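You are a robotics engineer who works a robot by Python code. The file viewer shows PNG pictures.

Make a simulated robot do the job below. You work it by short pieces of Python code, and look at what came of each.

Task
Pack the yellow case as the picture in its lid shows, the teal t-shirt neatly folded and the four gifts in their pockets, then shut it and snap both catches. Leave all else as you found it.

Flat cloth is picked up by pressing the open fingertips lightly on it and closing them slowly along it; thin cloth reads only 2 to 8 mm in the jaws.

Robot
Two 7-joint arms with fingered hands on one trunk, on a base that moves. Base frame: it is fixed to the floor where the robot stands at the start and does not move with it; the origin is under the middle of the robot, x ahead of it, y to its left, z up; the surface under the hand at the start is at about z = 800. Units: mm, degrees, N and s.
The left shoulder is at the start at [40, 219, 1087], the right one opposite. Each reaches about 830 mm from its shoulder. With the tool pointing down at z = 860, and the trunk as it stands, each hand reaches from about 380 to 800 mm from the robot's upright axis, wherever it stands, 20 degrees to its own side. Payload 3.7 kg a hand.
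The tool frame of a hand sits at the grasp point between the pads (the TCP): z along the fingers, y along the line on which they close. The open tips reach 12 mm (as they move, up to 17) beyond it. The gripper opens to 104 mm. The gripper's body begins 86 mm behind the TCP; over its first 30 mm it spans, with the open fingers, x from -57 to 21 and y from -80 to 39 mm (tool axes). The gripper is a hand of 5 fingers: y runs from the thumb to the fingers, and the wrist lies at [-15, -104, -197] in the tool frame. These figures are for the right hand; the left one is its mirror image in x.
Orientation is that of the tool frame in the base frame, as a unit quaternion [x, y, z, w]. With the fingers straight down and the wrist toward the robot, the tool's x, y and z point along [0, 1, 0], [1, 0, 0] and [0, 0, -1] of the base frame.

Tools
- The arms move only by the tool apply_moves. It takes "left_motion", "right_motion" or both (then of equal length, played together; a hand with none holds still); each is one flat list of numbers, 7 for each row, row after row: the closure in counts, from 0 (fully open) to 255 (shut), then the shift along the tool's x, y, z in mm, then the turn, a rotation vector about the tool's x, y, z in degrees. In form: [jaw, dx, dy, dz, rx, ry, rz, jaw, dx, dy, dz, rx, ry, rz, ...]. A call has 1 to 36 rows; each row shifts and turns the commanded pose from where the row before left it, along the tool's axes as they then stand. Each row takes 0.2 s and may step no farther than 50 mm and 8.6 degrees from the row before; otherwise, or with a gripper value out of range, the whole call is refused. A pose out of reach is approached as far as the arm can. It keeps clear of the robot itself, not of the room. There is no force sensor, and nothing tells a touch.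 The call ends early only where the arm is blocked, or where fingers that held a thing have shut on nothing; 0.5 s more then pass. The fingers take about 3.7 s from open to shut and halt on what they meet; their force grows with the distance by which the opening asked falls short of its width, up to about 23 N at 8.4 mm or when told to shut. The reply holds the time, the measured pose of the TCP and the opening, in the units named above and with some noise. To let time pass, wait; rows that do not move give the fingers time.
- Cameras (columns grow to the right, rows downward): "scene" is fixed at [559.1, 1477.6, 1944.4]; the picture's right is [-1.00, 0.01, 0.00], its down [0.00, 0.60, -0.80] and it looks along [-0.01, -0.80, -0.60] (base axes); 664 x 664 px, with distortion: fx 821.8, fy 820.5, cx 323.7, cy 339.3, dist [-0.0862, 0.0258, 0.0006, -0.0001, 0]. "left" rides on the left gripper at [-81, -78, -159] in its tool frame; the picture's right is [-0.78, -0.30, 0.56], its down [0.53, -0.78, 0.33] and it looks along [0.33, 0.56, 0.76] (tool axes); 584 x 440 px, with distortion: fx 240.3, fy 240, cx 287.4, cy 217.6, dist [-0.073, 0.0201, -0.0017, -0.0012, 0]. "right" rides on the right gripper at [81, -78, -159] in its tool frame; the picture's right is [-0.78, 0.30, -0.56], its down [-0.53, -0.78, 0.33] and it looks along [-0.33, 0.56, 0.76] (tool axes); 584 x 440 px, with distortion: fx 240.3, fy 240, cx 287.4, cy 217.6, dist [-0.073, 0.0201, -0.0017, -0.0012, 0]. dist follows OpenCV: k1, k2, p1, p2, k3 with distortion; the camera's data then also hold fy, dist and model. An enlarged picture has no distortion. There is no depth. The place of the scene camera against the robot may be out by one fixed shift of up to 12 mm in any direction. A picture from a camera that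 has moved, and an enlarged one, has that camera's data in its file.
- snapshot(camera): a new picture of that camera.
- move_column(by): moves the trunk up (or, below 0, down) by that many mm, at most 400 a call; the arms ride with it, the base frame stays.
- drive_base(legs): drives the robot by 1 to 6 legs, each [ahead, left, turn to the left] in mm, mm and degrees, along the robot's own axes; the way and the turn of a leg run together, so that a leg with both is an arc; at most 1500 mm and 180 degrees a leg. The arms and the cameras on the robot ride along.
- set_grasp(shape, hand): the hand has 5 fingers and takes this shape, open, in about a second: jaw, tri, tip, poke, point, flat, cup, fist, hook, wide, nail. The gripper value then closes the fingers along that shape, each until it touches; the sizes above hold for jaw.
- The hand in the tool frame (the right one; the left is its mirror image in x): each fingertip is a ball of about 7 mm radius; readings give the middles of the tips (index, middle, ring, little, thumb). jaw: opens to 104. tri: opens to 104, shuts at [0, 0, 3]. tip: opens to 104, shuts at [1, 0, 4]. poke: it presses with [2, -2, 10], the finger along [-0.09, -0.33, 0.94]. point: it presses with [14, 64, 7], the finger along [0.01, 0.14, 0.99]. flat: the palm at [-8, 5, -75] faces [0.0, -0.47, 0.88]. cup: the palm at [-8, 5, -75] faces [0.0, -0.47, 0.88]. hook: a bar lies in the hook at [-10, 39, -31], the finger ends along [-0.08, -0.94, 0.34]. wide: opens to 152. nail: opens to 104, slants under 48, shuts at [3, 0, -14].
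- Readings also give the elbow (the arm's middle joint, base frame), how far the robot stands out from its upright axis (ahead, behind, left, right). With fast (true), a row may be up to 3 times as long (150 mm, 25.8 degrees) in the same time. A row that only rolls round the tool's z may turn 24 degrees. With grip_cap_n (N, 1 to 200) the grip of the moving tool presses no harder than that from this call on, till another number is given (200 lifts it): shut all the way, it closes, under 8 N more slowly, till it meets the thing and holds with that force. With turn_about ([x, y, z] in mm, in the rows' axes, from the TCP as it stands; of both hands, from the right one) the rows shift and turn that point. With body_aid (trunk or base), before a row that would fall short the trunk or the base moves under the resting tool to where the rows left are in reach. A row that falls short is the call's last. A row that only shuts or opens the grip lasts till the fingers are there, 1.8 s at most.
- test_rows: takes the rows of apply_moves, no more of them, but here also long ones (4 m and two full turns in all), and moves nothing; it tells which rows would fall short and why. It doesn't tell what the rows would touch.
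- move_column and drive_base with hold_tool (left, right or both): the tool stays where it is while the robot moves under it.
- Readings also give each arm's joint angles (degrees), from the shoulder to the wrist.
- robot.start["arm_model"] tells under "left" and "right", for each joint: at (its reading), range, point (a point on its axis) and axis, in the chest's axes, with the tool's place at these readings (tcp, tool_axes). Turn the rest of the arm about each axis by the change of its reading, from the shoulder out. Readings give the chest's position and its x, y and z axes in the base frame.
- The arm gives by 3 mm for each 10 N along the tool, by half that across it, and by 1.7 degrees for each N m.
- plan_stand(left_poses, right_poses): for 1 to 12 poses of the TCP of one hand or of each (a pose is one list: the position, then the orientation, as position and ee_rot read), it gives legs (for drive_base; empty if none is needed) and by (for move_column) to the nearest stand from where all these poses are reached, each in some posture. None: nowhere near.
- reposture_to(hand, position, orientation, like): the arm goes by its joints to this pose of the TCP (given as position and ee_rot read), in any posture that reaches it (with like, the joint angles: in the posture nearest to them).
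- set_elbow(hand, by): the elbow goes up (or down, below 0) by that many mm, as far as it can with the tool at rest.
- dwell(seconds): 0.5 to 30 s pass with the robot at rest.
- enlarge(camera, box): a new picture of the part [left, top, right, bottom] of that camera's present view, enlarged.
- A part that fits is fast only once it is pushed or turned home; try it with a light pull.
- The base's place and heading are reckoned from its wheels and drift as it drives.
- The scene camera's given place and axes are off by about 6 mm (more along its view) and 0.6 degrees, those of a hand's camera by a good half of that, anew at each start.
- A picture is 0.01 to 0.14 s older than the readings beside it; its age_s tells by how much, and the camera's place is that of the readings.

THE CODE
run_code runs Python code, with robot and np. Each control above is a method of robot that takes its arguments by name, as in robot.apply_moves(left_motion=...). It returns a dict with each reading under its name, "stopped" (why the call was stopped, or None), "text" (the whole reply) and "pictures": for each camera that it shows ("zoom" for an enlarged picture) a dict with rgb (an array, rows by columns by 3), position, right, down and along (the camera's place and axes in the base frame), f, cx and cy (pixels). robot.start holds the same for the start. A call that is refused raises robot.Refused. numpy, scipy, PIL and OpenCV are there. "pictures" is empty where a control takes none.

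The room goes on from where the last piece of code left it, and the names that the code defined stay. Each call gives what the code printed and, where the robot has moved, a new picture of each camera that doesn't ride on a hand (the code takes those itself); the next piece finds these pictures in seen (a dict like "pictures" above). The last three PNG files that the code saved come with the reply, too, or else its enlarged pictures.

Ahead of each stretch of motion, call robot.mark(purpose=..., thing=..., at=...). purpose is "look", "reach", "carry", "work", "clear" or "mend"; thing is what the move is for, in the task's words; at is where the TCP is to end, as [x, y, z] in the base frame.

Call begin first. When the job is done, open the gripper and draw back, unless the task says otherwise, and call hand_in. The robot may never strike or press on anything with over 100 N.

Request:
begin()

```text
The code runs in /workdir/runs/start0.
time: 0.0
left_position: [444.8, 397.9, 1055.1]
left_ee_rot: [0.709, 0.705, 0.002, 0.002]
left_width: 103.8
left_shape: jaw
left_fingertips: [[-6.6, 57.9, 3.3], [10.8, 59.2, 4.0], [28.1, 60.1, -0.1], [42.7, 56.3, -19.0], [-0.3, -58.9, 2.5]]
left_joint angles: [67.2, 72.9, -28.1, 108.0, 76.8, -97.1, 25.3]
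left_elbow: [141.0, 519.0, 1064.0]
right_position: [565.5, -141.4, 967.0]
right_ee_rot: [0.707, 0.707, 0.002, 0.002]
right_width: 103.8
right_shape: jaw
right_fingertips: [[5.8, 59.0, 3.1], [-10.8, 59.6, 3.8], [-28.3, 59.2, 0.7], [-42.6, 56.5, -18.9], [-0.6, -58.5, 2.1]]
right_joint angles: [54.5, 0.5, -11.7, 98.3, 4.4, -114.9, 13.0]
right_elbow: [310.1, -217.9, 919.1]
trunk travel left (down, up): [-324.0, 147.0]
robot x, y, heading: [-3.4, -0.0, -0.1]
stands out: [640.0, 390.0, 590.0, 270.0]
chest position: [2.0, 1.7, 1086.6]
chest axes: [[1.0, 0.0, -0.0017], [0.0, 1.0, -0.0017], [0.0017, 0.0017, 1.0]]
at 0 s; pictures: scene
```

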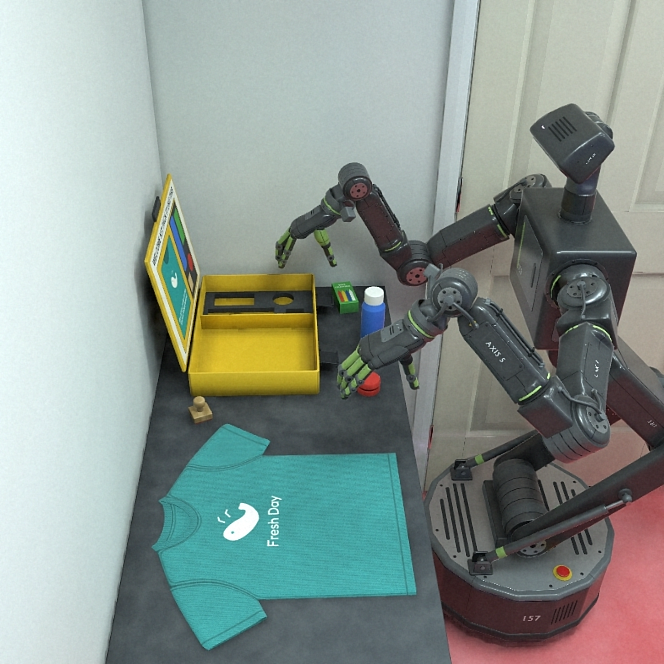

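```python
from PIL import Image
import json
print(robot.start.keys())
print(robot.start['arm_model'])
def save(p,name):
    Image.fromarray(np.asarray(p['rgb']).astype(np.uint8)).save(name)
r=robot.enlarge(camera='scene',box=[130,160,290,400]); save(r['pictures']['zoom'],'z1.png'); print({k:v for k,v in r['pictures']['zoom'].items() if k!='rgb'}, r['pictures']['zoom']['rgb'].shape)
L0=robot.snapshot(camera='left')['pictures']['left']; save(L0,'l.png')
R0=robot.snapshot(camera='right')['pictures']['right']; save(R0,'r.png')
print({k:v for k,v in L0.items() if k!='rgb'})
print({k:v for k,v in robot.start['pictures']['scene'].items() if k!='rgb'})
```

```text
dict_keys(['stopped', 'text', 'time', 'left_position', 'left_ee_rot', 'left_width', 'left_shape', 'left_fingertips', 'left_joint angles', 'left_elbow', 'right_position', 'right_ee_rot', 'right_width', 'right_shape', 'right_fingertips', 'right_joint angles', 'right_elbow', 'trunk travel left (down, up)', 'robot x, y, heading', 'stands out', 'chest position', 'chest axes', 'pictures', 'arm_model'])
{'left': {'at': [67.23, 72.85, -28.13, 108.01, 76.79, -97.11, 25.26], 'range': [[-66.0, 170.0], [-23.0, 147.0], [-147.0, 147.0], [2.0, 144.0], [-164.0, 164.0], [-115.0, 115.0], [-172.0, 172.0]], 'point': [[38.2, 148.8, 0.9], [38.2, 217.3, 1.0], [64.0, 308.3, -9.6], [139.6, 517.7, -21.7], [208.9, 494.8, 40.4], [335.2, 409.5, 168.4], [368.7, 409.4, 124.8]], 'axis': [[0.0, -1.0, -0.0017], [0.3854, -0.0015, 0.9227], [-0.272, -0.9557, 0.112], [0.5958, -0.2587, -0.7603], [-0.6345, 0.4287, -0.6432], [-0.3432, -0.9018, -0.2625], [-0.6087, 0.0007, 0.7934]], 'slides': [False, False, False, False, False, False, False], 'tcp': [441.3, 394.5, -28.0], 'tool_axes': [[0.0052, 1.0, 0.0031], [0.9999, -0.0052, 0.0087], [0.0087, 0.0031, -1.0]]},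 'right': {'at': [54.5, 0.52, -11.69, 98.35, 4.44, -114.92, 12.99], 'range': [[-66.0, 170.0], [-23.0, 147.0], [-147.0, 147.0], [2.0, 144.0], [-164.0, 164.0], [-115.0, 115.0], [-172.0, 172.0]], 'point': [[38.2, -152.4, 0.4], [38.2, -220.9, 0.3], [115.7, -221.7, -54.8], [308.1, -219.5, -167.5], [367.5, -200.3, -94.8], [456.0, -160.4, 79.0], [489.5, -160.2, 35.4]], 'axis': [[0.0, -1.0, -0.0017], [-0.5793, 0.0014, -0.8151], [0.8151, -0.0081, -0.5792], [0.1101, -0.9795, 0.1687], [0.4444, 0.2003, 0.8732], [0.1786, -0.9749, 0.1328], [0.6088, 0.0035, -0.7933]], 'slides': [False, False, False, False, False, False, False], 'tcp': [562.2, -144.6, -117.2], 'tool_axes': [[-0.0003, 1.0, 0.0041], [1.0, 0.0003, 0.0088], [0.0088, 0.0041, -1.0]]}}
{'position': array([ 559.1, 1477.6, 1944.4]), 'right': array([-1.    ,  0.0076,  0.    ]), 'down': array([ 0.0046,  0.5966, -0.8025]), 'along': array([-0.0061, -0.8025, -0.5966]), 'f': 2251.9, 'cx': 645.9, 'cy': 496.5, 'age_s': 0.079} (664, 664, 3)
{'position': array([ 365.9,  317.5, 1213.7]), 'right': array([-0.2963, -0.7757, -0.5572]), 'down': array([-0.7725,  0.5377, -0.3379]), 'along': array([ 0.5616,  0.3302, -0.7586]), 'f': 240.3, 'cx': 287.4, 'cy': 217.6, 'fy': 240.0, 'dist': array([-0.073 ,  0.0201, -0.0017, -0.0012,  0.    ]), 'model': 'radial', 'age_s': 0.056}
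{'position': array([ 559.1, 1477.6, 1944.4]), 'right': array([-1.    ,  0.0076,  0.    ]), 'down': array([ 0.0046,  0.5966, -0.8025]), 'along': array([-0.0061, -0.8025, -0.5966]), 'f': 821.8, 'cx': 323.7, 'cy': 339.3, 'fy': 820.5, 'dist': array([-0.0862,  0.0258,  0.0006, -0.0001,  0.    ]), 'model': 'radial', 'age_s': 0.079}
at 0 s; pictures: z1.png, l.png, r.png
```

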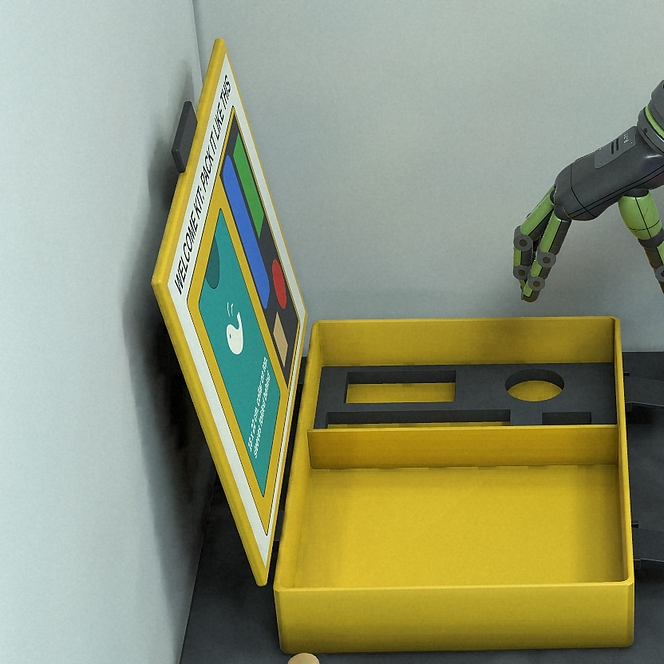

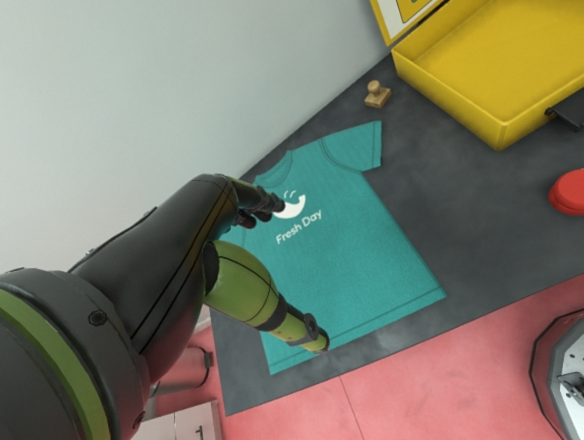

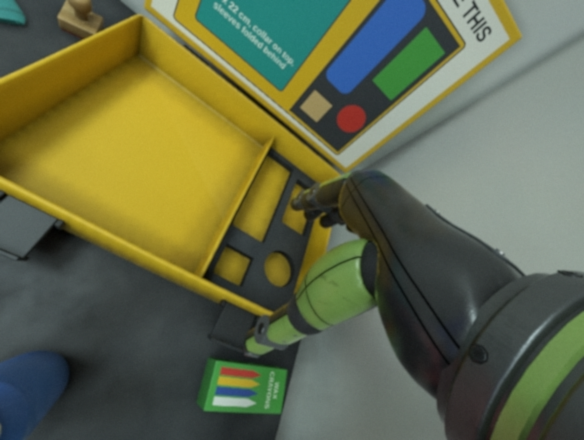

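```python
S0=robot.start['pictures']['scene']
Z={}
def zoom(cam,box,name):
    p=robot.enlarge(camera=cam,box=box)['pictures']['zoom']; save(p,name+'.png'); Z[name]=p; return p
p=zoom('scene',[140,170,220,380],'z1')
p=zoom('right',[170,0,400,170],'z2')
p=zoom('scene',[300,265,440,405],'z3')
```

```text
at 0 s; pictures: z1.png, z2.png, z3.png
```

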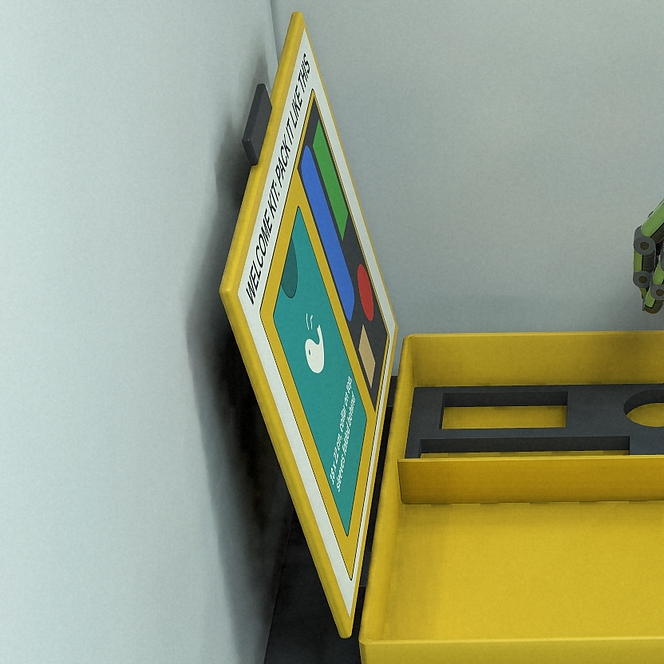

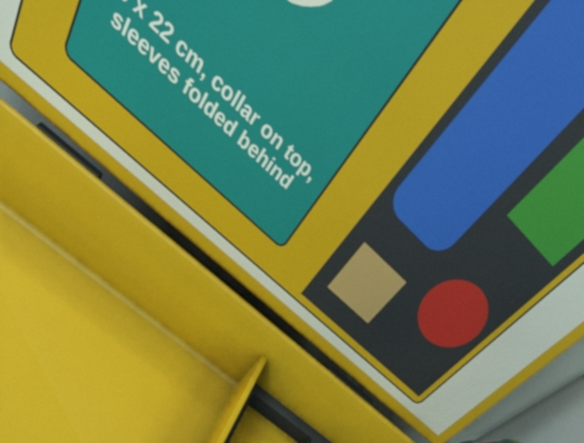

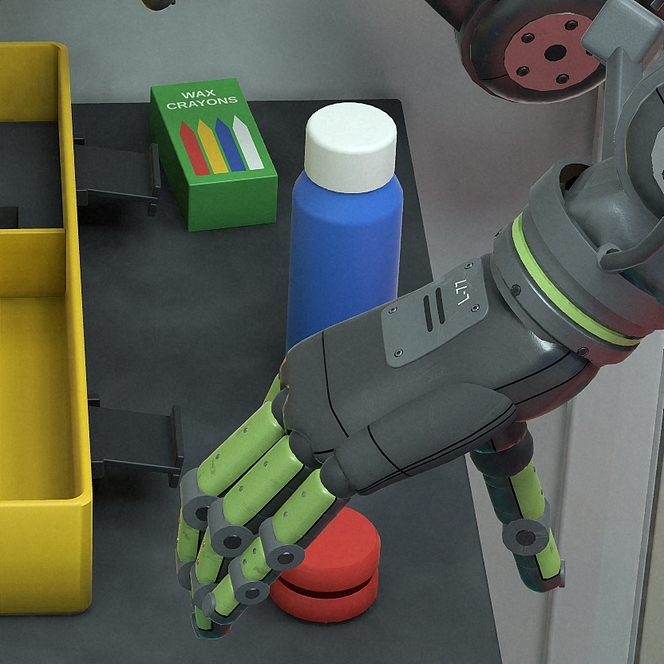

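```python
import cv2
def ray(p,u,v):
    f=p['f']; fy=p.get('fy',f)
    if 'dist' in p and p['dist'] is not None:
        K=np.array([[f,0,p['cx']],[0,fy,p['cy']],[0,0,1.]])
        x,y=cv2.undistortPointsIter(np.array([[[u,v]]],float),K,np.array(p['dist'],float),None,None,(3,100,1e-9))[0,0]
    else:
        x=(u-p['cx'])/f; y=(v-p['cy'])/fy
    d=np.array(p['right'])*x+np.array(p['down'])*y+np.array(p['along'])
    return np.array(p['position'],float), d/np.linalg.norm(d)
def onz(p,u,v,z):
    o,d=ray(p,u,v); return o+d*(z-o[2])/d[2]
def proj(p,P):
    P=np.atleast_2d(np.array(P,float))-np.array(p['position'])
    X=np.stack([P@np.array(p['right']),P@np.array(p['down']),P@np.array(p['along'])],-1)
    x=X[:,0]/X[:,2]; y=X[:,1]/X[:,2]
    if 'dist' in p and p['dist'] is not None:
        k1,k2,p1,p2,k3=p['dist']; r2=x*x+y*y; s=1+k1*r2+k2*r2*r2+k3*r2**3
        x,y=x*s+2*p1*x*y+p2*(r2+2*x*x), y*s+p1*(r2+2*y*y)+2*p2*x*y
    return np.stack([x*p['f']+p['cx'],y*p.get('fy',p['f'])+p['cy']],-1)
def tri(*obs):
    A=np.zeros((3,3));b=np.zeros(3);rs=[]
    for p,u,v in obs:
        o,d=ray(p,u,v); M=np.eye(3)-np.outer(d,d); A+=M;b+=M@o; rs.append((o,M))
    X=np.linalg.solve(A,b)
    return X.round(1),[round(float(np.linalg.norm(M@(X-o))),1) for o,M in rs]
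def ortho(p,x0,x1,y0,y1,z,s=1.0,grid=50):
    # top view: up = +x, left = +y
    xs=np.arange(x1,x0,-1/s); ys=np.arange(y1,y0,-1/s)
    X,Y=np.meshgrid(xs,ys,indexing='ij')
    P=np.stack([X.ravel(),Y.ravel(),np.full(X.size,z)],-1)
    uv=proj(p,P).astype(np.float32)
    behind=((P-np.array(p['position']))@np.array(p['along']))<=1
    uv[behind]=-1
    im=cv2.remap(np.asarray(p['rgb']).astype(np.uint8),uv[:,0].reshape(X.shape),uv[:,1].reshape(X.shape),cv2.INTER_CUBIC)
    if grid:
        ov=im.copy()
        for gx in np.arange(np.ceil(x0/grid)*grid,x1,grid):
            r=int(round((x1-gx)*s)); cv2.line(ov,(0,r),(im.shape[1],r),(255,255,255),1)
        for gy in np.arange(np.ceil(y0/grid)*grid,y1,grid):
            c=int(round((y1-gy)*s)); cv2.line(ov,(c,0),(c,im.shape[0]),(255,255,255),1)
        im=cv2.addWeighted(ov,0.25,im,0.75,0)
        for gx in np.arange(np.ceil(x0/grid)*grid,x1,grid):
            r=int(round((x1-gx)*s)); cv2.putText(im,str(int(gx)),(2,r-2),0,0.38,(255,255,0),1)
        for gy in np.arange(np.ceil(y0/grid)*grid,y1,grid):
            c=int(round((y1-gy)*s)); cv2.putText(im,str(int(gy)),(c+2,11),0,0.38,(255,255,0),1)
    return im
def sv(im,name): Image.fromarray(im).save(name)
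sv(ortho(S0,300,1000,-350,800,800,1.0),'o1.png')
src=np.float32([[240,296],[302,22],[397,330],[350,600]])
dst=np.float32([[20,20],[1020,20],[1020,720],[20,720]])
sv(cv2.warpPerspective(np.asarray(Z['z1']['rgb']),cv2.getPerspectiveTransform(src,dst),(1040,740),flags=cv2.INTER_CUBIC),'lid.png')
p=zoom('scene',[140,410,430,664],'z4')
```

```text
at 0 s; pictures: o1.png, lid.png, z4.png
```

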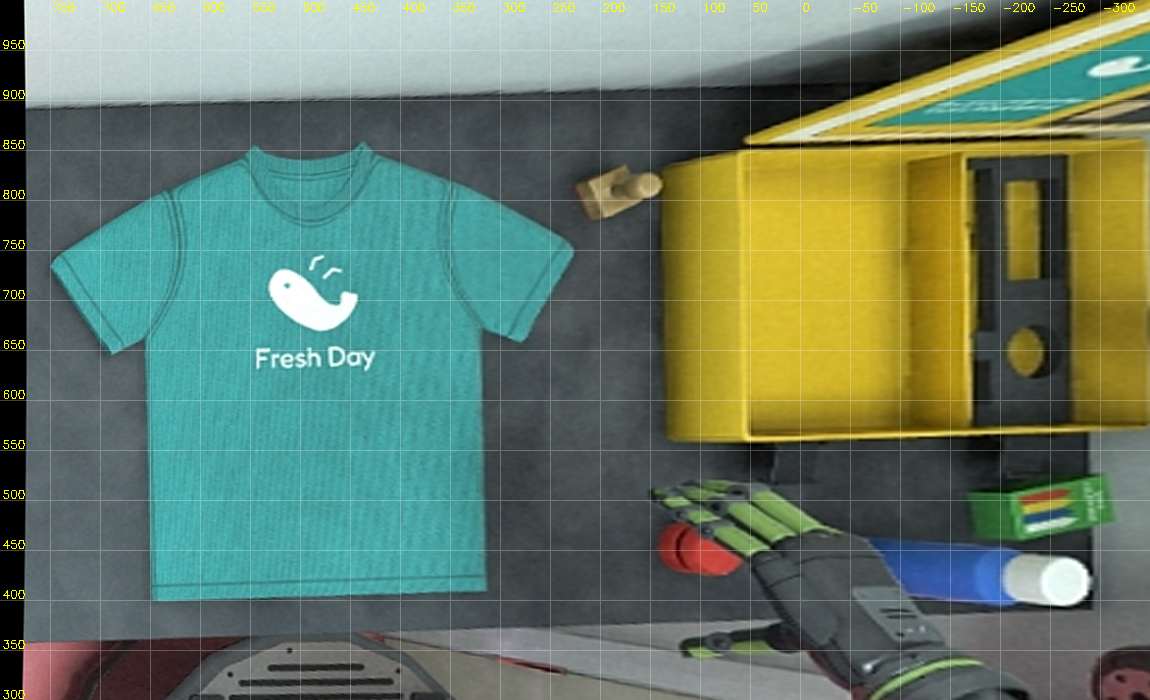

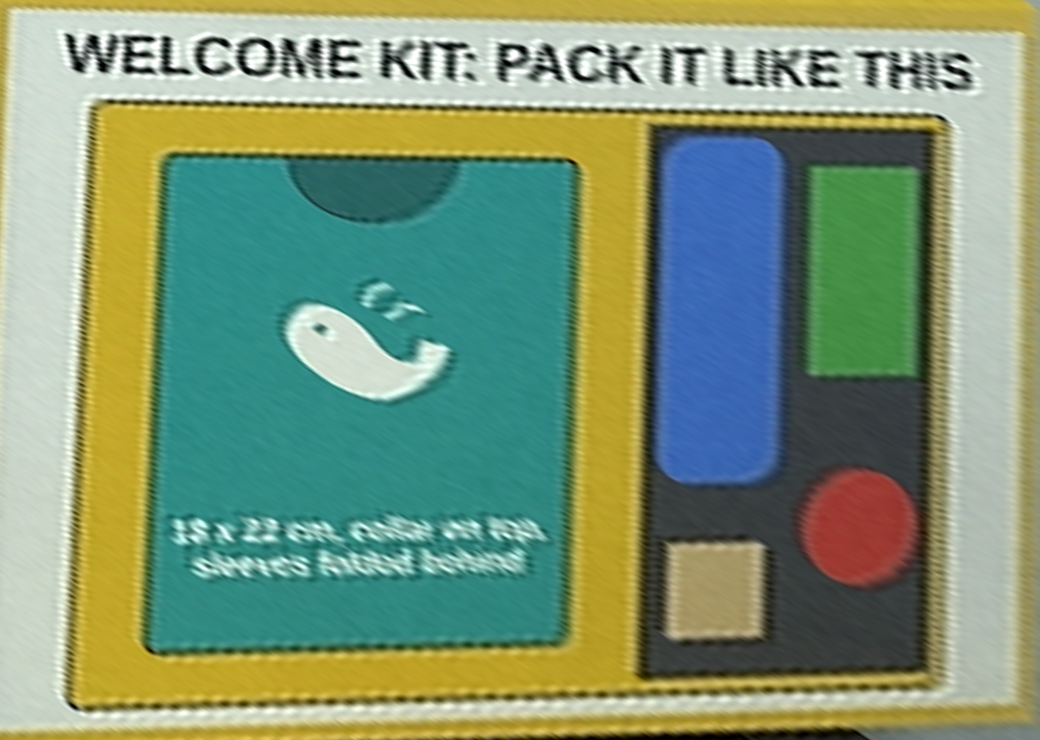

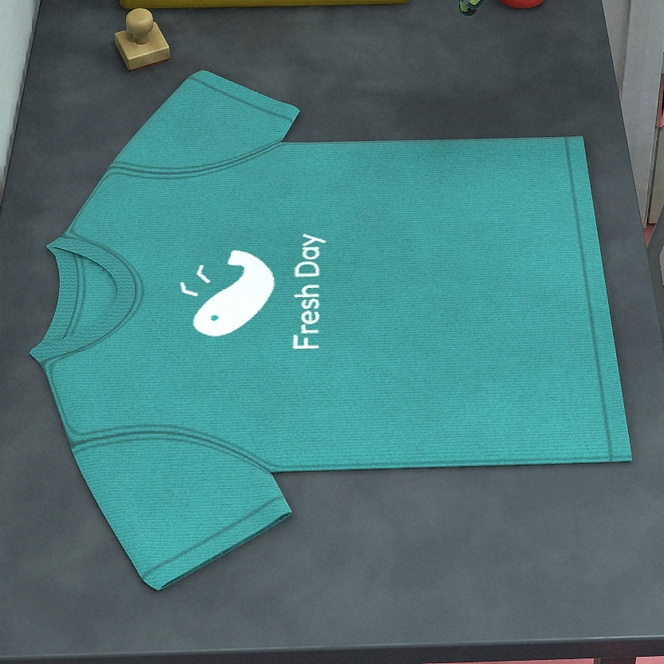

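```python
p=zoom('scene',[160,275,200,335],'z5')
im=np.asarray(p['rgb'])
q=proj(p,[ray(Z['z1'],u,v)[0]+1000*ray(Z['z1'],u,v)[1] for u,v in [(318,465),(345,345),(368,410),(343,520)]]).astype(np.float32)
sv(cv2.warpPerspective(im,cv2.getPerspectiveTransform(q,np.float32([[0,0],[900,0],[900,300],[0,300]])),(900,300),flags=cv2.INTER_CUBIC),'txt.png')
p=zoom('scene',[180,255,345,420],'zc')
p=zoom('right',[0,0,350,350],'zr')
```

```text
at 0 s; pictures: txt.png, zc.png, zr.png
```

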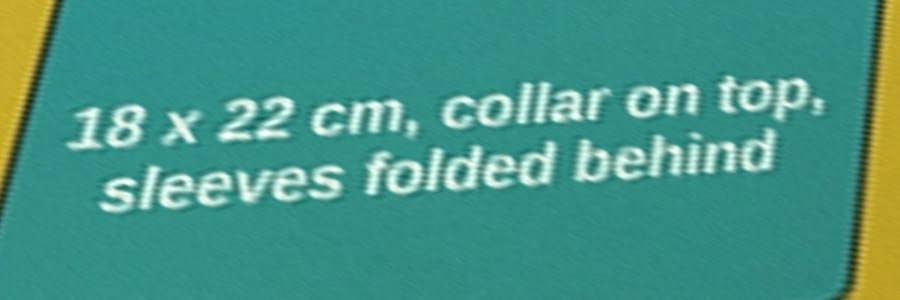

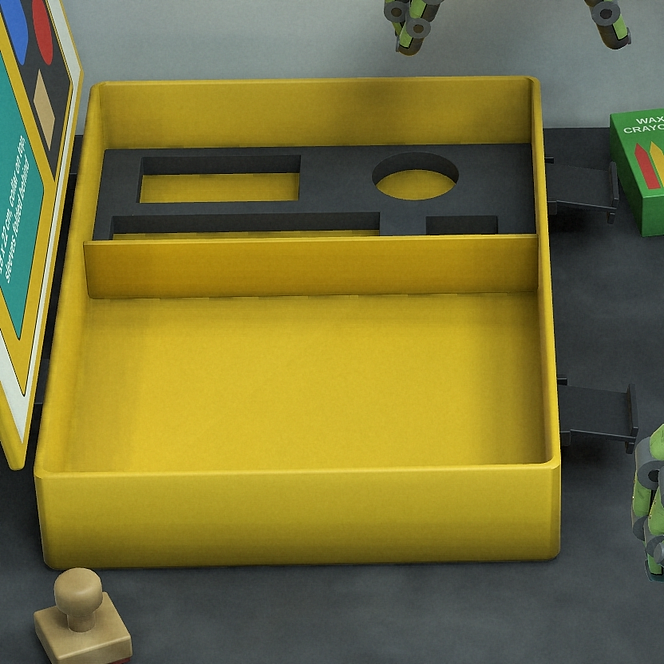

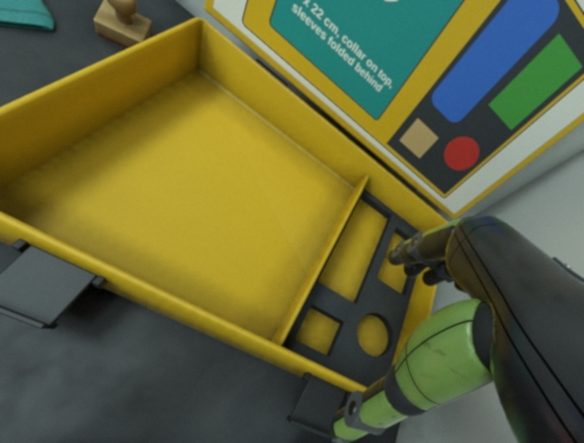

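```python
p=zoom('left',[350,0,584,230],'zl')
p=zoom('right',[160,120,360,420],'zr2')
p=zoom('left',[220,70,470,390],'zl2')
```

```text
at 0 s; pictures: zl.png, zr2.png, zl2.png
```

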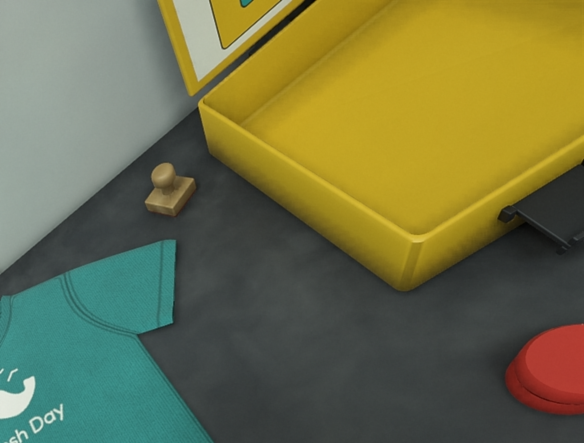

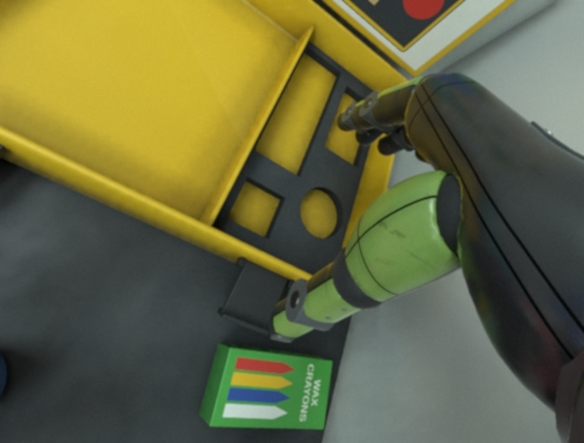

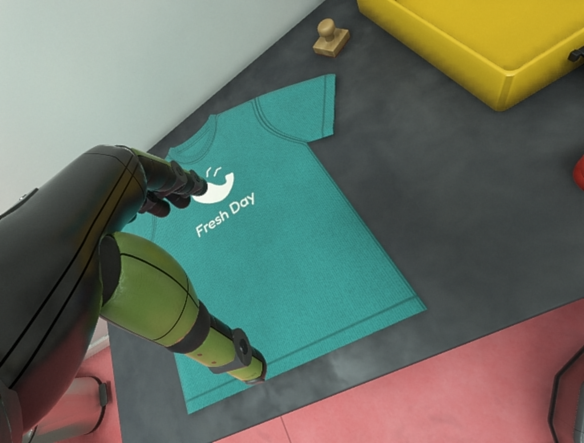

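```python
from scipy.spatial.transform import Rotation as Rot
from scipy.optimize import least_squares
F={
'hemR':[('z4',583,136),('zl2',427,310)],
'hemL':[('z4',632,461),('zl2',188,414)],
'slvRtop':[('z4',202,70),('zl',175,239)],
'slvRlow':[('z4',300,110),('zl',174,323),('zr',53,29)],
'pitR':[('z4',283,142),('zl',138,335)],
'knob':[('zc',78,592),('zl',163,175)],
'caseFL':[('zc',38,470),('zl',201,102),('zr',199,20)],
'caseNL':[('zc',556,464),('zl',416,237)],
'stP_FR':[('zc',427,216),('zr2',281,199)],
'stP_NR':[('zc',497,215),('zr2',267,237)],
'boP_NR':[('zc',380,212),('zr2',297,176)],
'boP_FR':[('zc',113,215),('zr2',337,76)],
'crP_FL':[('zc',137,203),('zr2',347,92)],
'crP_NL':[('zc',299,200),('zr2',325,147)],
'yoP':[('zc',416,176),('zr2',321,213)],
'cr1':[('z3',151,87),('zr2',333,360)],
'cr2':[('z3',237,79),('zr2',325,430)],
'cr3':[('z3',277,175),('zr2',209,426)],
'cr4':[('z3',188,181),('zr2',225,346)],
'divF':[('zc',85,242),('zr2',312,28)],
}
for k,o in F.items(): print(k,tri(*[(Z[n],u,v) for n,u,v in o]))
camof=lambda n: 'L' if n.startswith('zl') else ('R' if n.startswith('zr') else 'S')
def corr(p,c):
    q=dict(p); Rm=Rot.from_rotvec(np.radians(c[3:])).as_matrix()
    q['position']=np.array(p['position'])+c[:3]
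    for k in('right','down','along'): q[k]=Rm@np.array(p[k])
    return q
keys=list(F); X0=np.array([tri(*[(Z[n],u,v) for n,u,v in F[k]])[0] for k in keys])
def res(x):
    C={'S':x[:6],'L':x[6:12],'R':x[12:18]}; X=x[18:].reshape(-1,3); r=[]
    for k,P in zip(keys,X):
        for n,u,v in F[k]: r+=list((proj(corr(Z[n],C[camof(n)]),P)[0]-[u,v])/1.2)
    r+=list(C['S']/[6,6,6,.35,.35,.35])+list(C['L']/[3,3,3,.3,.3,.3])+list(C['R']/[3,3,3,.3,.3,.3])
    zs=X[:5,2]; r+=list((zs-zs.mean())/1.0); zs=X[8:15,2]; r+=list((zs-zs.mean())/0.5); zs=X[15:19,2]; r+=list((zs-zs.mean())/0.5); r.append((X[6,2]-X[7,2])/0.5)
    return np.array(r)
s=least_squares(res,np.r_[np.zeros(18),X0.ravel()],loss='soft_l1')
print(s.x[:18].reshape(3,6).round(2),s.cost)
for k,P in zip(keys,s.x[18:].reshape(-1,3)): print(k,P.round(1))
CS=s.x[:6].copy()
```

```text
hemR (array([401.8, 308.7, 792.5]), [6.1, 6.1])
hemL (array([395.3, 647.1, 796.7]), [3.4, 3.4])
slvRtop (array([750.4, 216.3, 789.8]), [0.2, 0.2])
slvRlow (array([688.9, 253.9, 783.1]), [30.3, 31.2, 58.3])
pitR (array([670.1, 309.5, 787.8]), [1.8, 1.8])
knob (array([808. , 188.6, 825.5]), [0.7, 0.7])
caseFL (array([822.7, 135.8, 864.7]), [8.4, 10.4, 8.1])
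caseNL (array([559.4, 113.1, 845.9]), [1.5, 1.5])
stP_FR (array([ 630.7, -173.6,  805. ]), [9.1, 9.1])
stP_NR (array([ 587.9, -174.6,  806.3]), [8.7, 8.7])
boP_NR (array([ 661.9, -179.8,  804.5]), [6.9, 6.9])
boP_FR (array([ 826.8, -176.9,  804.6]), [5.6, 5.6])
crP_FL (array([ 816.3, -200.8,  799.3]), [3.4, 3.4])
crP_NL (array([ 715.2, -199.1,  801.9]), [4.2, 4.2])
yoP (array([ 641. , -226.9,  799. ]), [7.5, 7.5])
cr1 (array([ 514.4, -282.1,  811.9]), [10.8, 10.8])
cr2 (array([ 466.3, -281.7,  821.2]), [12.8, 12.8])
cr3 (array([ 449.9, -177.5,  830.2]), [12.5, 12.5])
cr4 (array([ 496.1, -167.5,  830.2]), [12.0, 12.0])
divF (array([ 834.5, -108.2,  834.5]), [3.7, 3.7])
[[ 5.87 -1.27 -1.98 -0.23  0.32 -0.71]
 [-0.72  2.04  0.06  0.04  0.01  0.38]
 [-0.35 -1.55  0.42  0.26 -0.24  0.61]] 173.82954983713762
hemR [394.1 312.2 804. ]
hemL [388.4 646.  803.3]
slvRtop [732.9 223.6 805.1]
slvRlow [659.2 270.5 800.9]
pitR [655.4 314.8 803.8]
knob [787.8 199.5 843.5]
caseFL [811.4 140.3 874.7]
caseNL [543.4 134.1 874.5]
stP_FR [ 616.3 -163.4  825.8]
stP_NR [ 574.8 -164.5  825.8]
boP_NR [ 645.2 -168.   825.9]
boP_FR [ 805.5 -167.   825.8]
crP_FL [ 792.4 -182.2  825.5]
crP_NL [ 694.8 -183.1  825.7]
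yoP [ 624.1 -208.2  825.7]
cr1 [ 504.1 -262.2  835.6]
cr2 [ 457.7 -271.   835.4]
cr3 [ 440.9 -177.4  835.6]
cr4 [ 487.1 -168.2  835.9]
divF [ 813.6 -101.2  851.8]
at 0 s; pictures: none, as the robot has not moved
```

```python
F['slvRlow']=F['slvRlow'][:2]; F['slvRtop'].append(('zr',53,29))
s=least_squares(res,np.r_[np.zeros(18),X0.ravel()],loss='soft_l1')
print(s.x[:18].reshape(3,6).round(2),s.cost)
C={'S':s.x[:6],'L':s.x[6:12],'R':s.x[12:18]}
for k,P in zip(keys,s.x[18:].reshape(-1,3)): print(k,P.round(1),[(n,(proj(corr(Z[n],C[camof(n)]),P)[0]-[u,v]).round(1).tolist()) for n,u,v in F[k]])
CS=s.x[:6].copy()
print({k:v for k,v in Z['zr2'].items() if k!='rgb'})
sv(ortho(corr(R0,C['R']),380,880,-330,170,826,1.8),'o1.png')
sv(ortho(corr(L0,C['L']),340,900,50,780,803,1.3),'o2.png')
```

```text
[[ 1.89 -2.81 -1.88 -0.22  0.2  -0.62]
 [-1.67  3.91  3.37  0.25 -0.12  0.14]
 [ 1.07 -2.14 -2.23 -0.07 -0.4   0.23]] 26.92416562480767
hemR [394.6 315.7 809.3] [('z4', [0.5, 0.1]), ('zl2', [-0.1, -0.5])]
hemL [389.3 648.7 809. ] [('z4', [-0.3, -0.3]), ('zl2', [-0.5, 0.7])]
slvRtop [734.6 226.3 809.7] [('z4', [-2.9, 0.1]), ('zl', [0.7, -0.2]), ('zr', [-1.3, 0.9])]
slvRlow [641.5 280.9 809.7] [('z4', [0.1, 1.0]), ('zl', [0.4, -0.5])]
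pitR [655.1 317.6 808.9] [('z4', [-0.0, -0.8]), ('zl', [-0.5, 0.4])]
knob [787.9 200.8 846.1] [('zc', [-0.2, -0.3]), ('zl', [0.1, 0.8])]
caseFL [812.6 136.  873.2] [('zc', [0.6, 0.6]), ('zl', [-1.2, -2.0]), ('zr', [0.6, 0.1])]
caseNL [544.2 134.  873.2] [('zc', [-0.4, -0.4]), ('zl', [0.1, 0.8])]
stP_FR [ 617.5 -166.5  824.6] [('zc', [0.5, 0.9]), ('zr2', [2.2, -0.5])]
stP_NR [ 576.  -167.3  824.7] [('zc', [-0.5, 0.5]), ('zr2', [0.0, 1.0])]
boP_NR [ 646.5 -171.3  824.7] [('zc', [-0.2, 0.7]), ('zr2', [0.3, 0.7])]
boP_FR [ 806.9 -170.7  824.5] [('zc', [0.4, 0.4]), ('zr2', [2.8, -0.8])]
crP_FL [ 793.9 -186.2  824.3] [('zc', [0.3, -1.7]), ('zr2', [-1.0, -3.0])]
crP_NL [ 696.1 -186.6  824.5] [('zc', [-0.3, -0.6]), ('zr2', [-1.7, 0.4])]
yoP [ 625.3 -211.4  824.5] [('zc', [0.2, -0.1]), ('zr2', [0.0, -0.3])]
cr1 [ 505.2 -263.7  835.4] [('z3', [-0.7, -0.5]), ('zr2', [-1.2, 0.7])]
cr2 [ 458.8 -272.5  835.3] [('z3', [-0.0, -1.9]), ('zr2', [-1.7, -0.2])]
cr3 [ 442.3 -178.7  835.4] [('z3', [0.4, -0.2]), ('zr2', [-0.0, -0.4])]
cr4 [ 488.3 -168.9  835.7] [('z3', [0.4, 4.7]), ('zr2', [3.0, 0.0])]
divF [ 815.  -105.4  850.2] [('zc', [0.2, 0.2]), ('zr2', [0.6, -0.3])]
{'position': array([ 485.7,  -59.8, 1126.1]), 'right': array([ 0.2933, -0.7755,  0.5591]), 'down': array([-0.7746, -0.5356, -0.3364]), 'along': array([ 0.5604, -0.3344, -0.7578]), 'f': 336.8, 'cx': 332.6, 'cy': 140.4, 'age_s': 0.031}
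at 0 s; pictures: o1.png, o2.png
```

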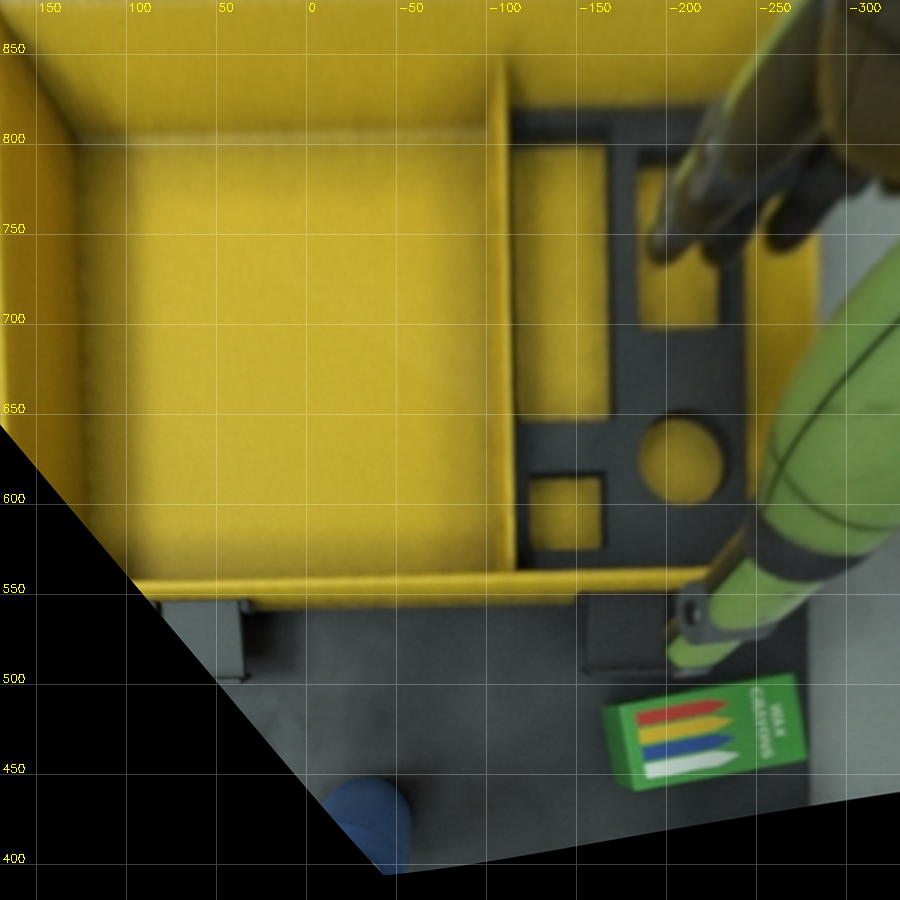

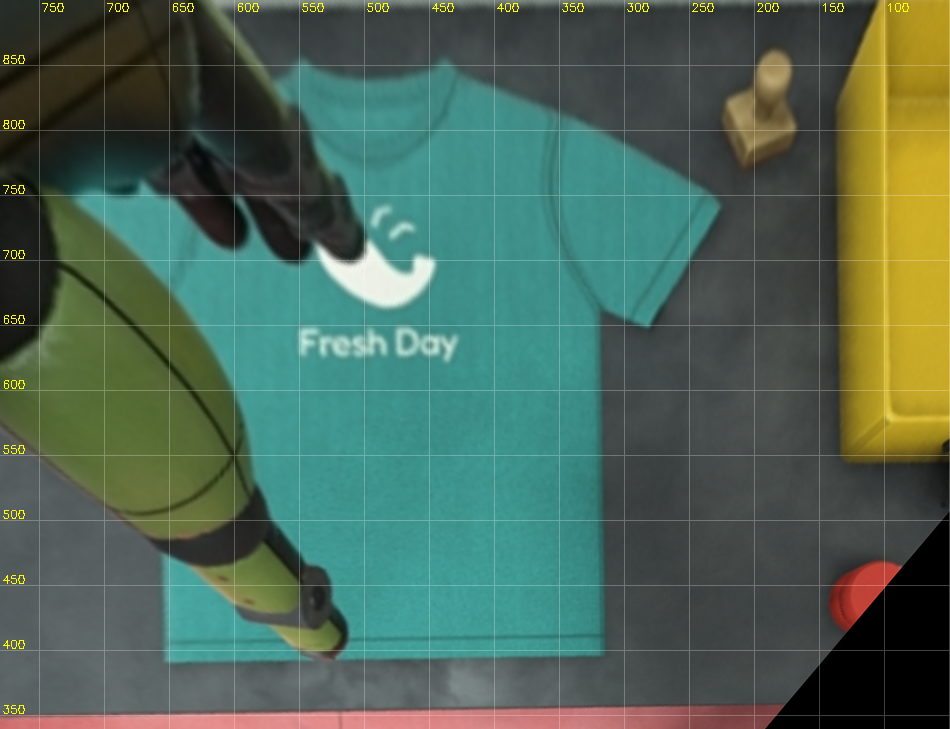

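```python
p=zoom('scene',[360,380,560,580],'zw')
p=zoom('right',[0,320,120,440],'zb')
p=zoom('right',[380,0,584,200],'zlid')
```

```text
at 0 s; pictures: zw.png, zb.png, zlid.png
```

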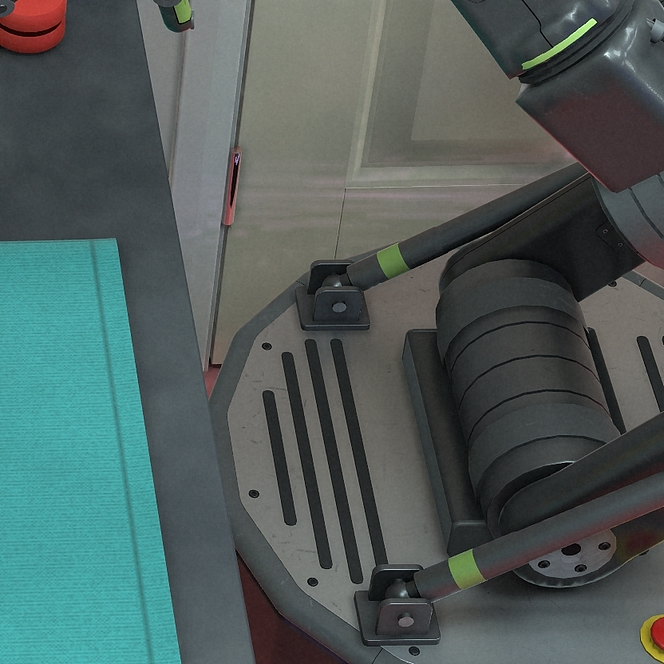

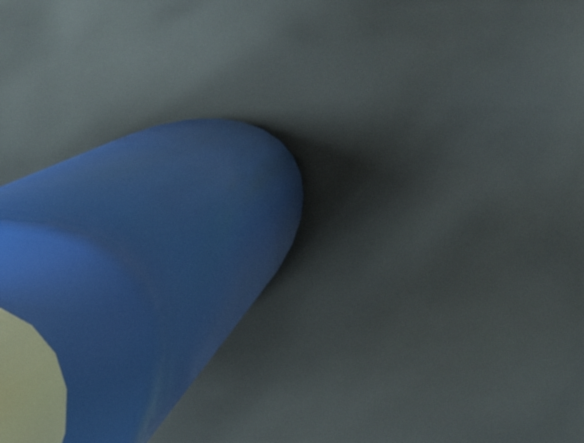

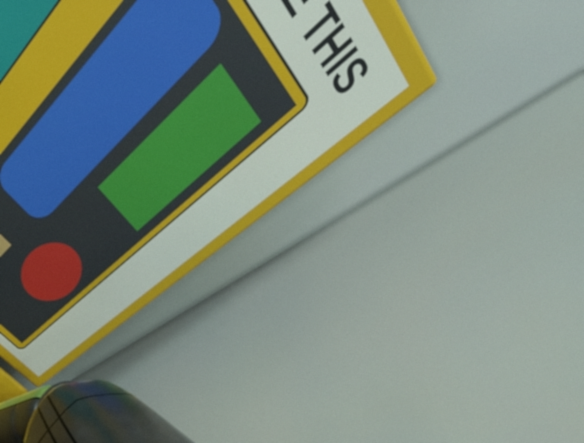

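```python
ST=robot.start
def tips(st,h):
    Rm=Rot.from_quat(st[h+'_ee_rot']).as_matrix()
    return np.array(st[h+'_position'])+np.array(st[h+'_fingertips'])@Rm.T
def overlay(p,pts,rad=7,col=(255,0,255),im=None):
    if im is None: im=np.ascontiguousarray(np.asarray(p['rgb']).astype(np.uint8)).copy()
    pts=np.atleast_2d(pts)
    for P,uv in zip(pts,proj(p,pts)):
        d=(P-np.array(p['position']))@np.array(p['along'])
        if d>1 and np.abs(uv).max()<1e4: cv2.circle(im,(int(uv[0]*16),int(uv[1]*16)),max(16,int(16*rad*p['f']/d)),col,1,cv2.LINE_AA,4)
    return im
a=robot.enlarge(camera='scene',box=[265,215,345,295])['pictures']['zoom']; Z['sa']=a
b=robot.enlarge(camera='scene',box=[330,330,430,430])['pictures']['zoom']; Z['sb']=b
sv(np.hstack([overlay(corr(a,CS),tips(ST,'right'),im=overlay(a,tips(ST,'right'),col=(255,255,0))),overlay(corr(b,CS),tips(ST,'left'),im=overlay(b,tips(ST,'left'),col=(255,255,0)))]),'a.png')
a=robot.enlarge(camera='left',box=[210,170,370,370])['pictures']['zoom']; Z['zla']=a
b=robot.enlarge(camera='right',box=[220,170,380,370])['pictures']['zoom']; Z['zra']=b
sv(np.hstack([overlay(corr(a,C['L']),tips(ST,'left'),im=overlay(a,tips(ST,'left'),col=(255,255,0))),overlay(corr(b,C['R']),tips(ST,'right'),im=overlay(b,tips(ST,'right'),col=(255,255,0)))]),'b.png')
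print('door bottom',onz(corr(Z['zw'],CS),212,366,0))
print('lid top right',tri((corr(Z['z1'],CS),299,14),(corr(Z['zlid'],C['R']),437,80)))
print('lid bottom right',tri((corr(Z['z1'],CS),398,330),(corr(Z['zlid'],C['R']),40,385)))
print('lid bottom left',tri((corr(Z['z1'],CS),347,638),(corr(Z['zl'],C['L']),193,95)))
```

```text
door bottom [ 198.98902478 -334.46111937    0.        ]
lid top right (array([ 874.4, -243.8, 1148.9]), [4.1, 4.1])
lid bottom right (array([ 828.7, -244.7,  881.1]), [3.6, 3.6])
lid bottom left (array([822.8, 137.1, 875.4]), [0.5, 0.5])
at 0 s; pictures: a.png, b.png
```

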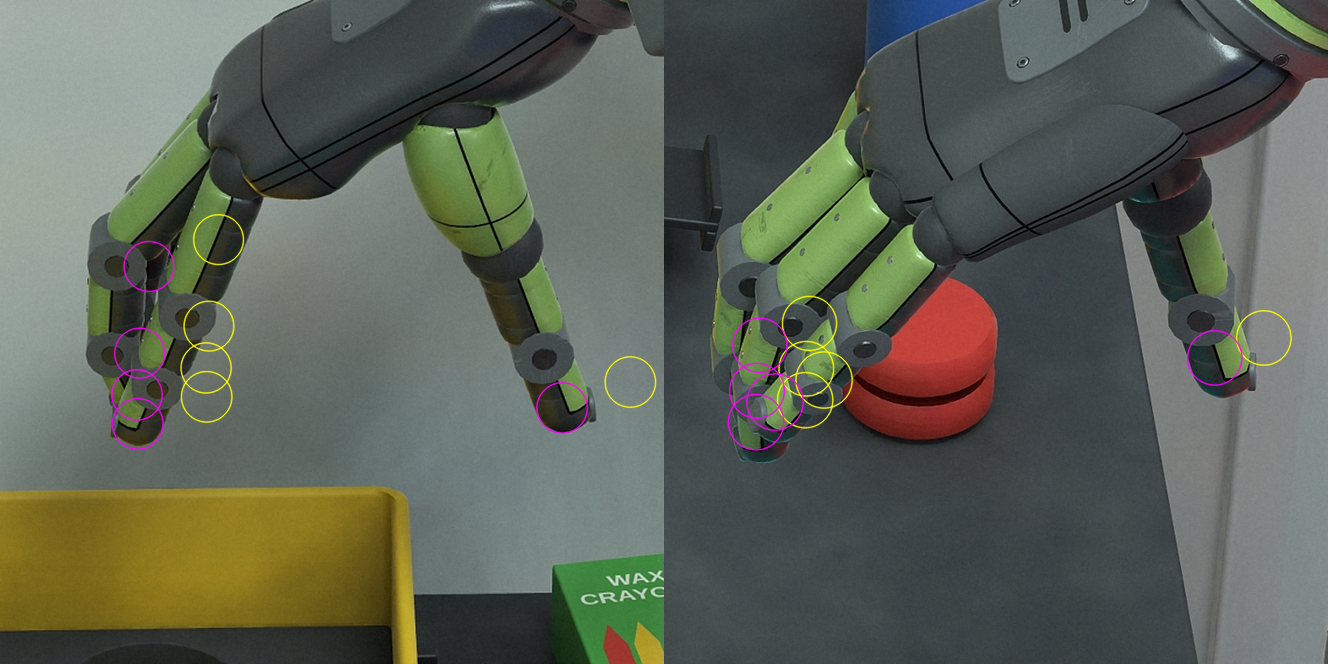

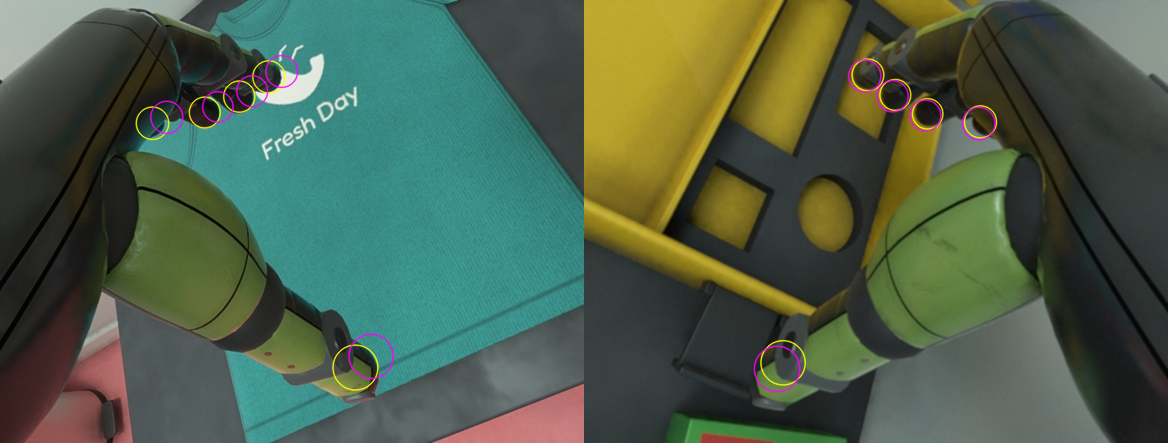

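```python
def Rz(a): return Rot.from_euler('z',a,degrees=True)
def Rx(a): return Rot.from_euler('x',a,degrees=True)
def Ry(a): return Rot.from_euler('y',a,degrees=True)
DOWN=Rot.from_matrix(np.array([[0,1,0],[1,0,0],[0,0,-1]],float).T)
def ori(yaw=0,pitch=0,lean=0):
    # pitch>0: fingers point forward (hand body back over the thumb side); lean>0: hand body to tool +x
    return Rz(yaw)*Ry(-pitch)*Rx(-lean)*DOWN
AM=ST['arm_model']
def fk(h,q):
    m=AM[h]; Rm=np.eye(3); t=np.zeros(3); pts=[]; axs=[]
    for i in range(7):
        p=np.array(m['point'][i]); a=np.array(m['axis'][i]); a=a/np.linalg.norm(a)
        pts.append(Rm@p+t); axs.append(Rm@a)
        Ri=Rot.from_rotvec(a*np.radians(q[i]-m['at'][i])).as_matrix()
        t=Rm@(p-Ri@p)+t; Rm=Rm@Ri
    return Rm@np.array(m['tcp'])+t, Rm@np.array(m['tool_axes']).T, np.array(pts), np.array(axs)
def ik(h,P,Rt,base=(0,0,0),dz=0,q0=None,elb=None,w=0.02):
    Rb=Rz(base[2]).as_matrix(); o=np.array([base[0]+5,base[1]+2,1086.6+dz])
    Pl=Rb.T@(np.array(P,float)-o); Rl=Rb.T@Rt.as_matrix()
    rg=np.array(AM[h]['range']); q0=np.clip(np.array(AM[h]['at'] if q0 is None else q0,float),rg[:,0]+1.1,rg[:,1]-1.1)
    def f(q):
        p,Rm,pts,_=fk(h,q)
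        r=np.r_[p-Pl,np.degrees(Rot.from_matrix(Rm@Rl.T).as_rotvec())*3,w*(q-q0)]
        if elb is not None: r=np.r_[r,0.02*((Rb@pts[3]+o)-elb)]
        return r
    s=least_squares(f,q0,bounds=(rg[:,0]+1,rg[:,1]-1))
    p,Rm,pts,_=fk(h,s.x)
    return s.x,np.linalg.norm(s.fun[:6]),pts@Rb.T+o
# wall corner: a vertical line seen by two cameras
def hline(p,u,v):
    o,d=ray(p,u,v); return o[:2],d[:2]/np.linalg.norm(d[:2])
o1,d1=hline(corr(Z['z1'],CS),272,10); o2,d2=hline(corr(Z['zlid'],C['R']),520,107)
t=np.linalg.solve(np.c_[d1,-d2],o2-o1); print('wall corner',o1+t[0]*d1)
Sc=corr(Z['z3'],CS)
for u,v in [(351,130),(305,132),(397,132)]: print('cap top',[onz(Sc,u,v,z).round(1) for z in (950,960,970)])
Rc=corr(Z['zb'],C['R'])
for u,v in [(200,119),(255,123),(290,150),(303,195),(293,248)]: print('bottle foot',onz(Rc,u,v,805).round(1))
for u,v in [(325,530),(271,575),(380,575),(325,622)]: print('yoyo',onz(Sc,u,v,833).round(1),onz(Sc,u,v,805).round(1))
```

```text
wall corner [ 906.6810825  -305.03691803]
cap top [array([418.1, -44.8, 950. ]), array([419.6, -29.5, 960. ]), array([421. , -14.2, 970. ])]
cap top [array([439.7, -43.4, 950. ]), array([441. , -28.1, 960. ]), array([442.2, -12.8, 970. ])]
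cap top [array([396.8, -42.8, 950. ]), array([398.4, -27.5, 960. ]), array([400.1, -12.2, 970. ])]
bottle foot [443.9 -22.6 805. ]
bottle foot [446.2 -33.2 805. ]
bottle foot [443.1 -43.7 805. ]
bottle foot [435.4 -52.7 805. ]
bottle foot [425.3 -58.2 805. ]
yoyo [435.6 107.2 833. ] [432.5  72.7 805. ]
yoyo [461.8 138.8 833. ] [459.3 105.1 805. ]
yoyo [413.  139.5 833. ] [409.3 105.8 805. ]
yoyo [439.7 171.5 833. ] [436.6 138.6 805. ]
at 0 s; pictures: none, as the robot has not moved
```

```python
np.set_printoptions(suppress=True,linewidth=170,precision=1)
def scan(h,P,Rt,base,dz):
    # all postures of the elbow's circle that keep the joint limits: list of (elbow, q)
    out=[]
    sg=-1 if h=='right' else 1
    sh=np.array([base[0]+40,base[1]+sg*219,1087+dz]); wr=np.array(P)+Rt.apply([15*sg,-104,-197]); mid=(sh+wr)/2
    for e in [(0,0,-300),(0,sg*150,-260),(0,sg*260,-150),(0,sg*300,0)]:
        best=None
        for q7 in (-80,10,100):
            q0=np.array([50,30,-20,90,30,-70,q7])
            q,err,pts=ik(h,P,Rt,base,dz,q0=q0,elb=mid+e,w=0.002)
            if err<2: best=(pts[3].round(0),q.round(0)); break
        if best is not None: out.append(best)
    return out,np.linalg.norm(wr-sh),wr
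PS={'bot0':([419.5,-33,885],ori(-90,0,-90)),'bot30':([419.5,-33,885],ori(-60,0,-80)),'bot60':([419.5,-33,885],ori(-30,0,-80)),
'botP':([735,-143,845],ori(-90,-20,0)),'cr':([485,-221,828],ori(-80,0,15)),'crP':([745,-200,835],ori(0,0,15)),
'yo':([435,112,828],ori(20,0,5)),'yoP':([625,-211,835],ori(20,0,8)),'st':([788,200,845],ori(30,10,0)),'stP':([596,-146,850],ori(0,10,0))}
for base,dz in [((60,200,0),0)]:
    print(base,dz)
    for k,(P,Rt) in PS.items():
        o,d,wr=scan('right',P,Rt,base,dz); print(k,round(d),wr.round(0))
        for e,q in o[:3]: print('     ',e,q)
r=robot.test_rows(right_motion=[0,0,-50,-50,0,0,0]); print(r)
```

```text
(60, 200, 0) 0
bot0 265 [222.  71. 870.]
      [  -5. -100.  799.] [-24.  17. -34. 137. -85. -75. 161.]
      [  95. -187.  818.] [  -4.   35.  -55.  137.  -77. -101.  166.]
      [ 151. -212.  839.] [   9.   41.  -70.  137.  -72. -114.  169.]
bot30 208 [197. -41. 904.]
bot60 261 [ 231. -151.  904.]
      [ 46.  39. 780.] [-13. -13.  44. 138.  72. -75.  27.]
      [ -53. -131.  834.] [-35.  19.  26. 138.  77. -35.  40.]
      [ -29. -277.  957.] [-52.  54.  17. 138. -41.  -6. 171.]
botP 627 [ 720. -113. 1066.]
cr 419 [ 503. -112. 1022.]
      [296. -22. 834.] [  34.   -0.   18.  102.  -56. -114.   26.]
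      [296. -22. 834.] [  34.   -0.   18.  102.  -56. -114.   26.]
      [296. -22. 834.] [  34.   -0.   18.  102.  -56. -114.   26.]
crP 563 [ 641. -164. 1029.]
      [372. -91. 934.] [ 57.  13.   8.  55.  -3. -73. -20.]
      [ 358. -151.  950.] [ 58.  26. -19.  55.  19. -71.  -6.]
      [ 351. -196.  996.] [ 67.  37. -51.  55.  41. -64.   8.]
yo 263 [ 337.   79. 1026.]
      [185.  16. 782.] [  12.   -5.  -22.  137.   -6. -113.   -3.]
      [241. -98. 812.] [  23.   17.  -36.  137.   13. -112.   25.]
      [ 297. -181.  895.] [  43.   34.  -56.  137.   28. -102.   51.]
yoP 478 [ 523. -235. 1032.]
      [ 307. -124.  867.] [ 39.  18.  21.  86.  22. -96. -41.]
      [ 268. -206.  889.] [ 35.  36.   1.  86.  42. -86. -25.]
      [ 241. -276.  961.] [ 42.  56. -28.  86.  61. -68. -11.]
st 597 [ 677.  119. 1021.]
      [394.  51. 979.] [ 66. -12.  -5.  36.  14. -57. -19.]
      [403.  16. 988.] [ 69.  -4. -33.  36.  36. -53.  -9.]
      [ 412.  -10. 1014.] [ 75.   1. -61.  36.  59. -46.  -1.]
stP 391 [ 459. -161. 1026.]
      [264. -84. 821.] [ 28.  11.  19. 109.  16. -93. -14.]
      [ 226. -192.  851.] [ 23.  33.   2. 109.  31. -83.   8.]
      [ 205. -282.  941.] [ 29.  57. -22. 109.  43. -67.  30.]
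{'stopped': None, 'text': 'every row is in reach\nright fingertips at the last pose, as now bent (base frame): [[572.0, -136.0, 1015.0], [573.0, -153.0, 1014.0], [573.0, -170.0, 1018.0], [571.0, -185.0, 1037.0], [455.0, -142.0, 1015.0]]', 'every row is in reach': '', 'right fingertips at the last pose, as now bent (base frame)': [[572.0, -136.0, 1015.0], [573.0, -153.0, 1014.0], [573.0, -170.0, 1018.0], [571.0, -185.0, 1037.0], [455.0, -142.0, 1015.0]], 'pictures': {}}
at 0 s; pictures: scene
```

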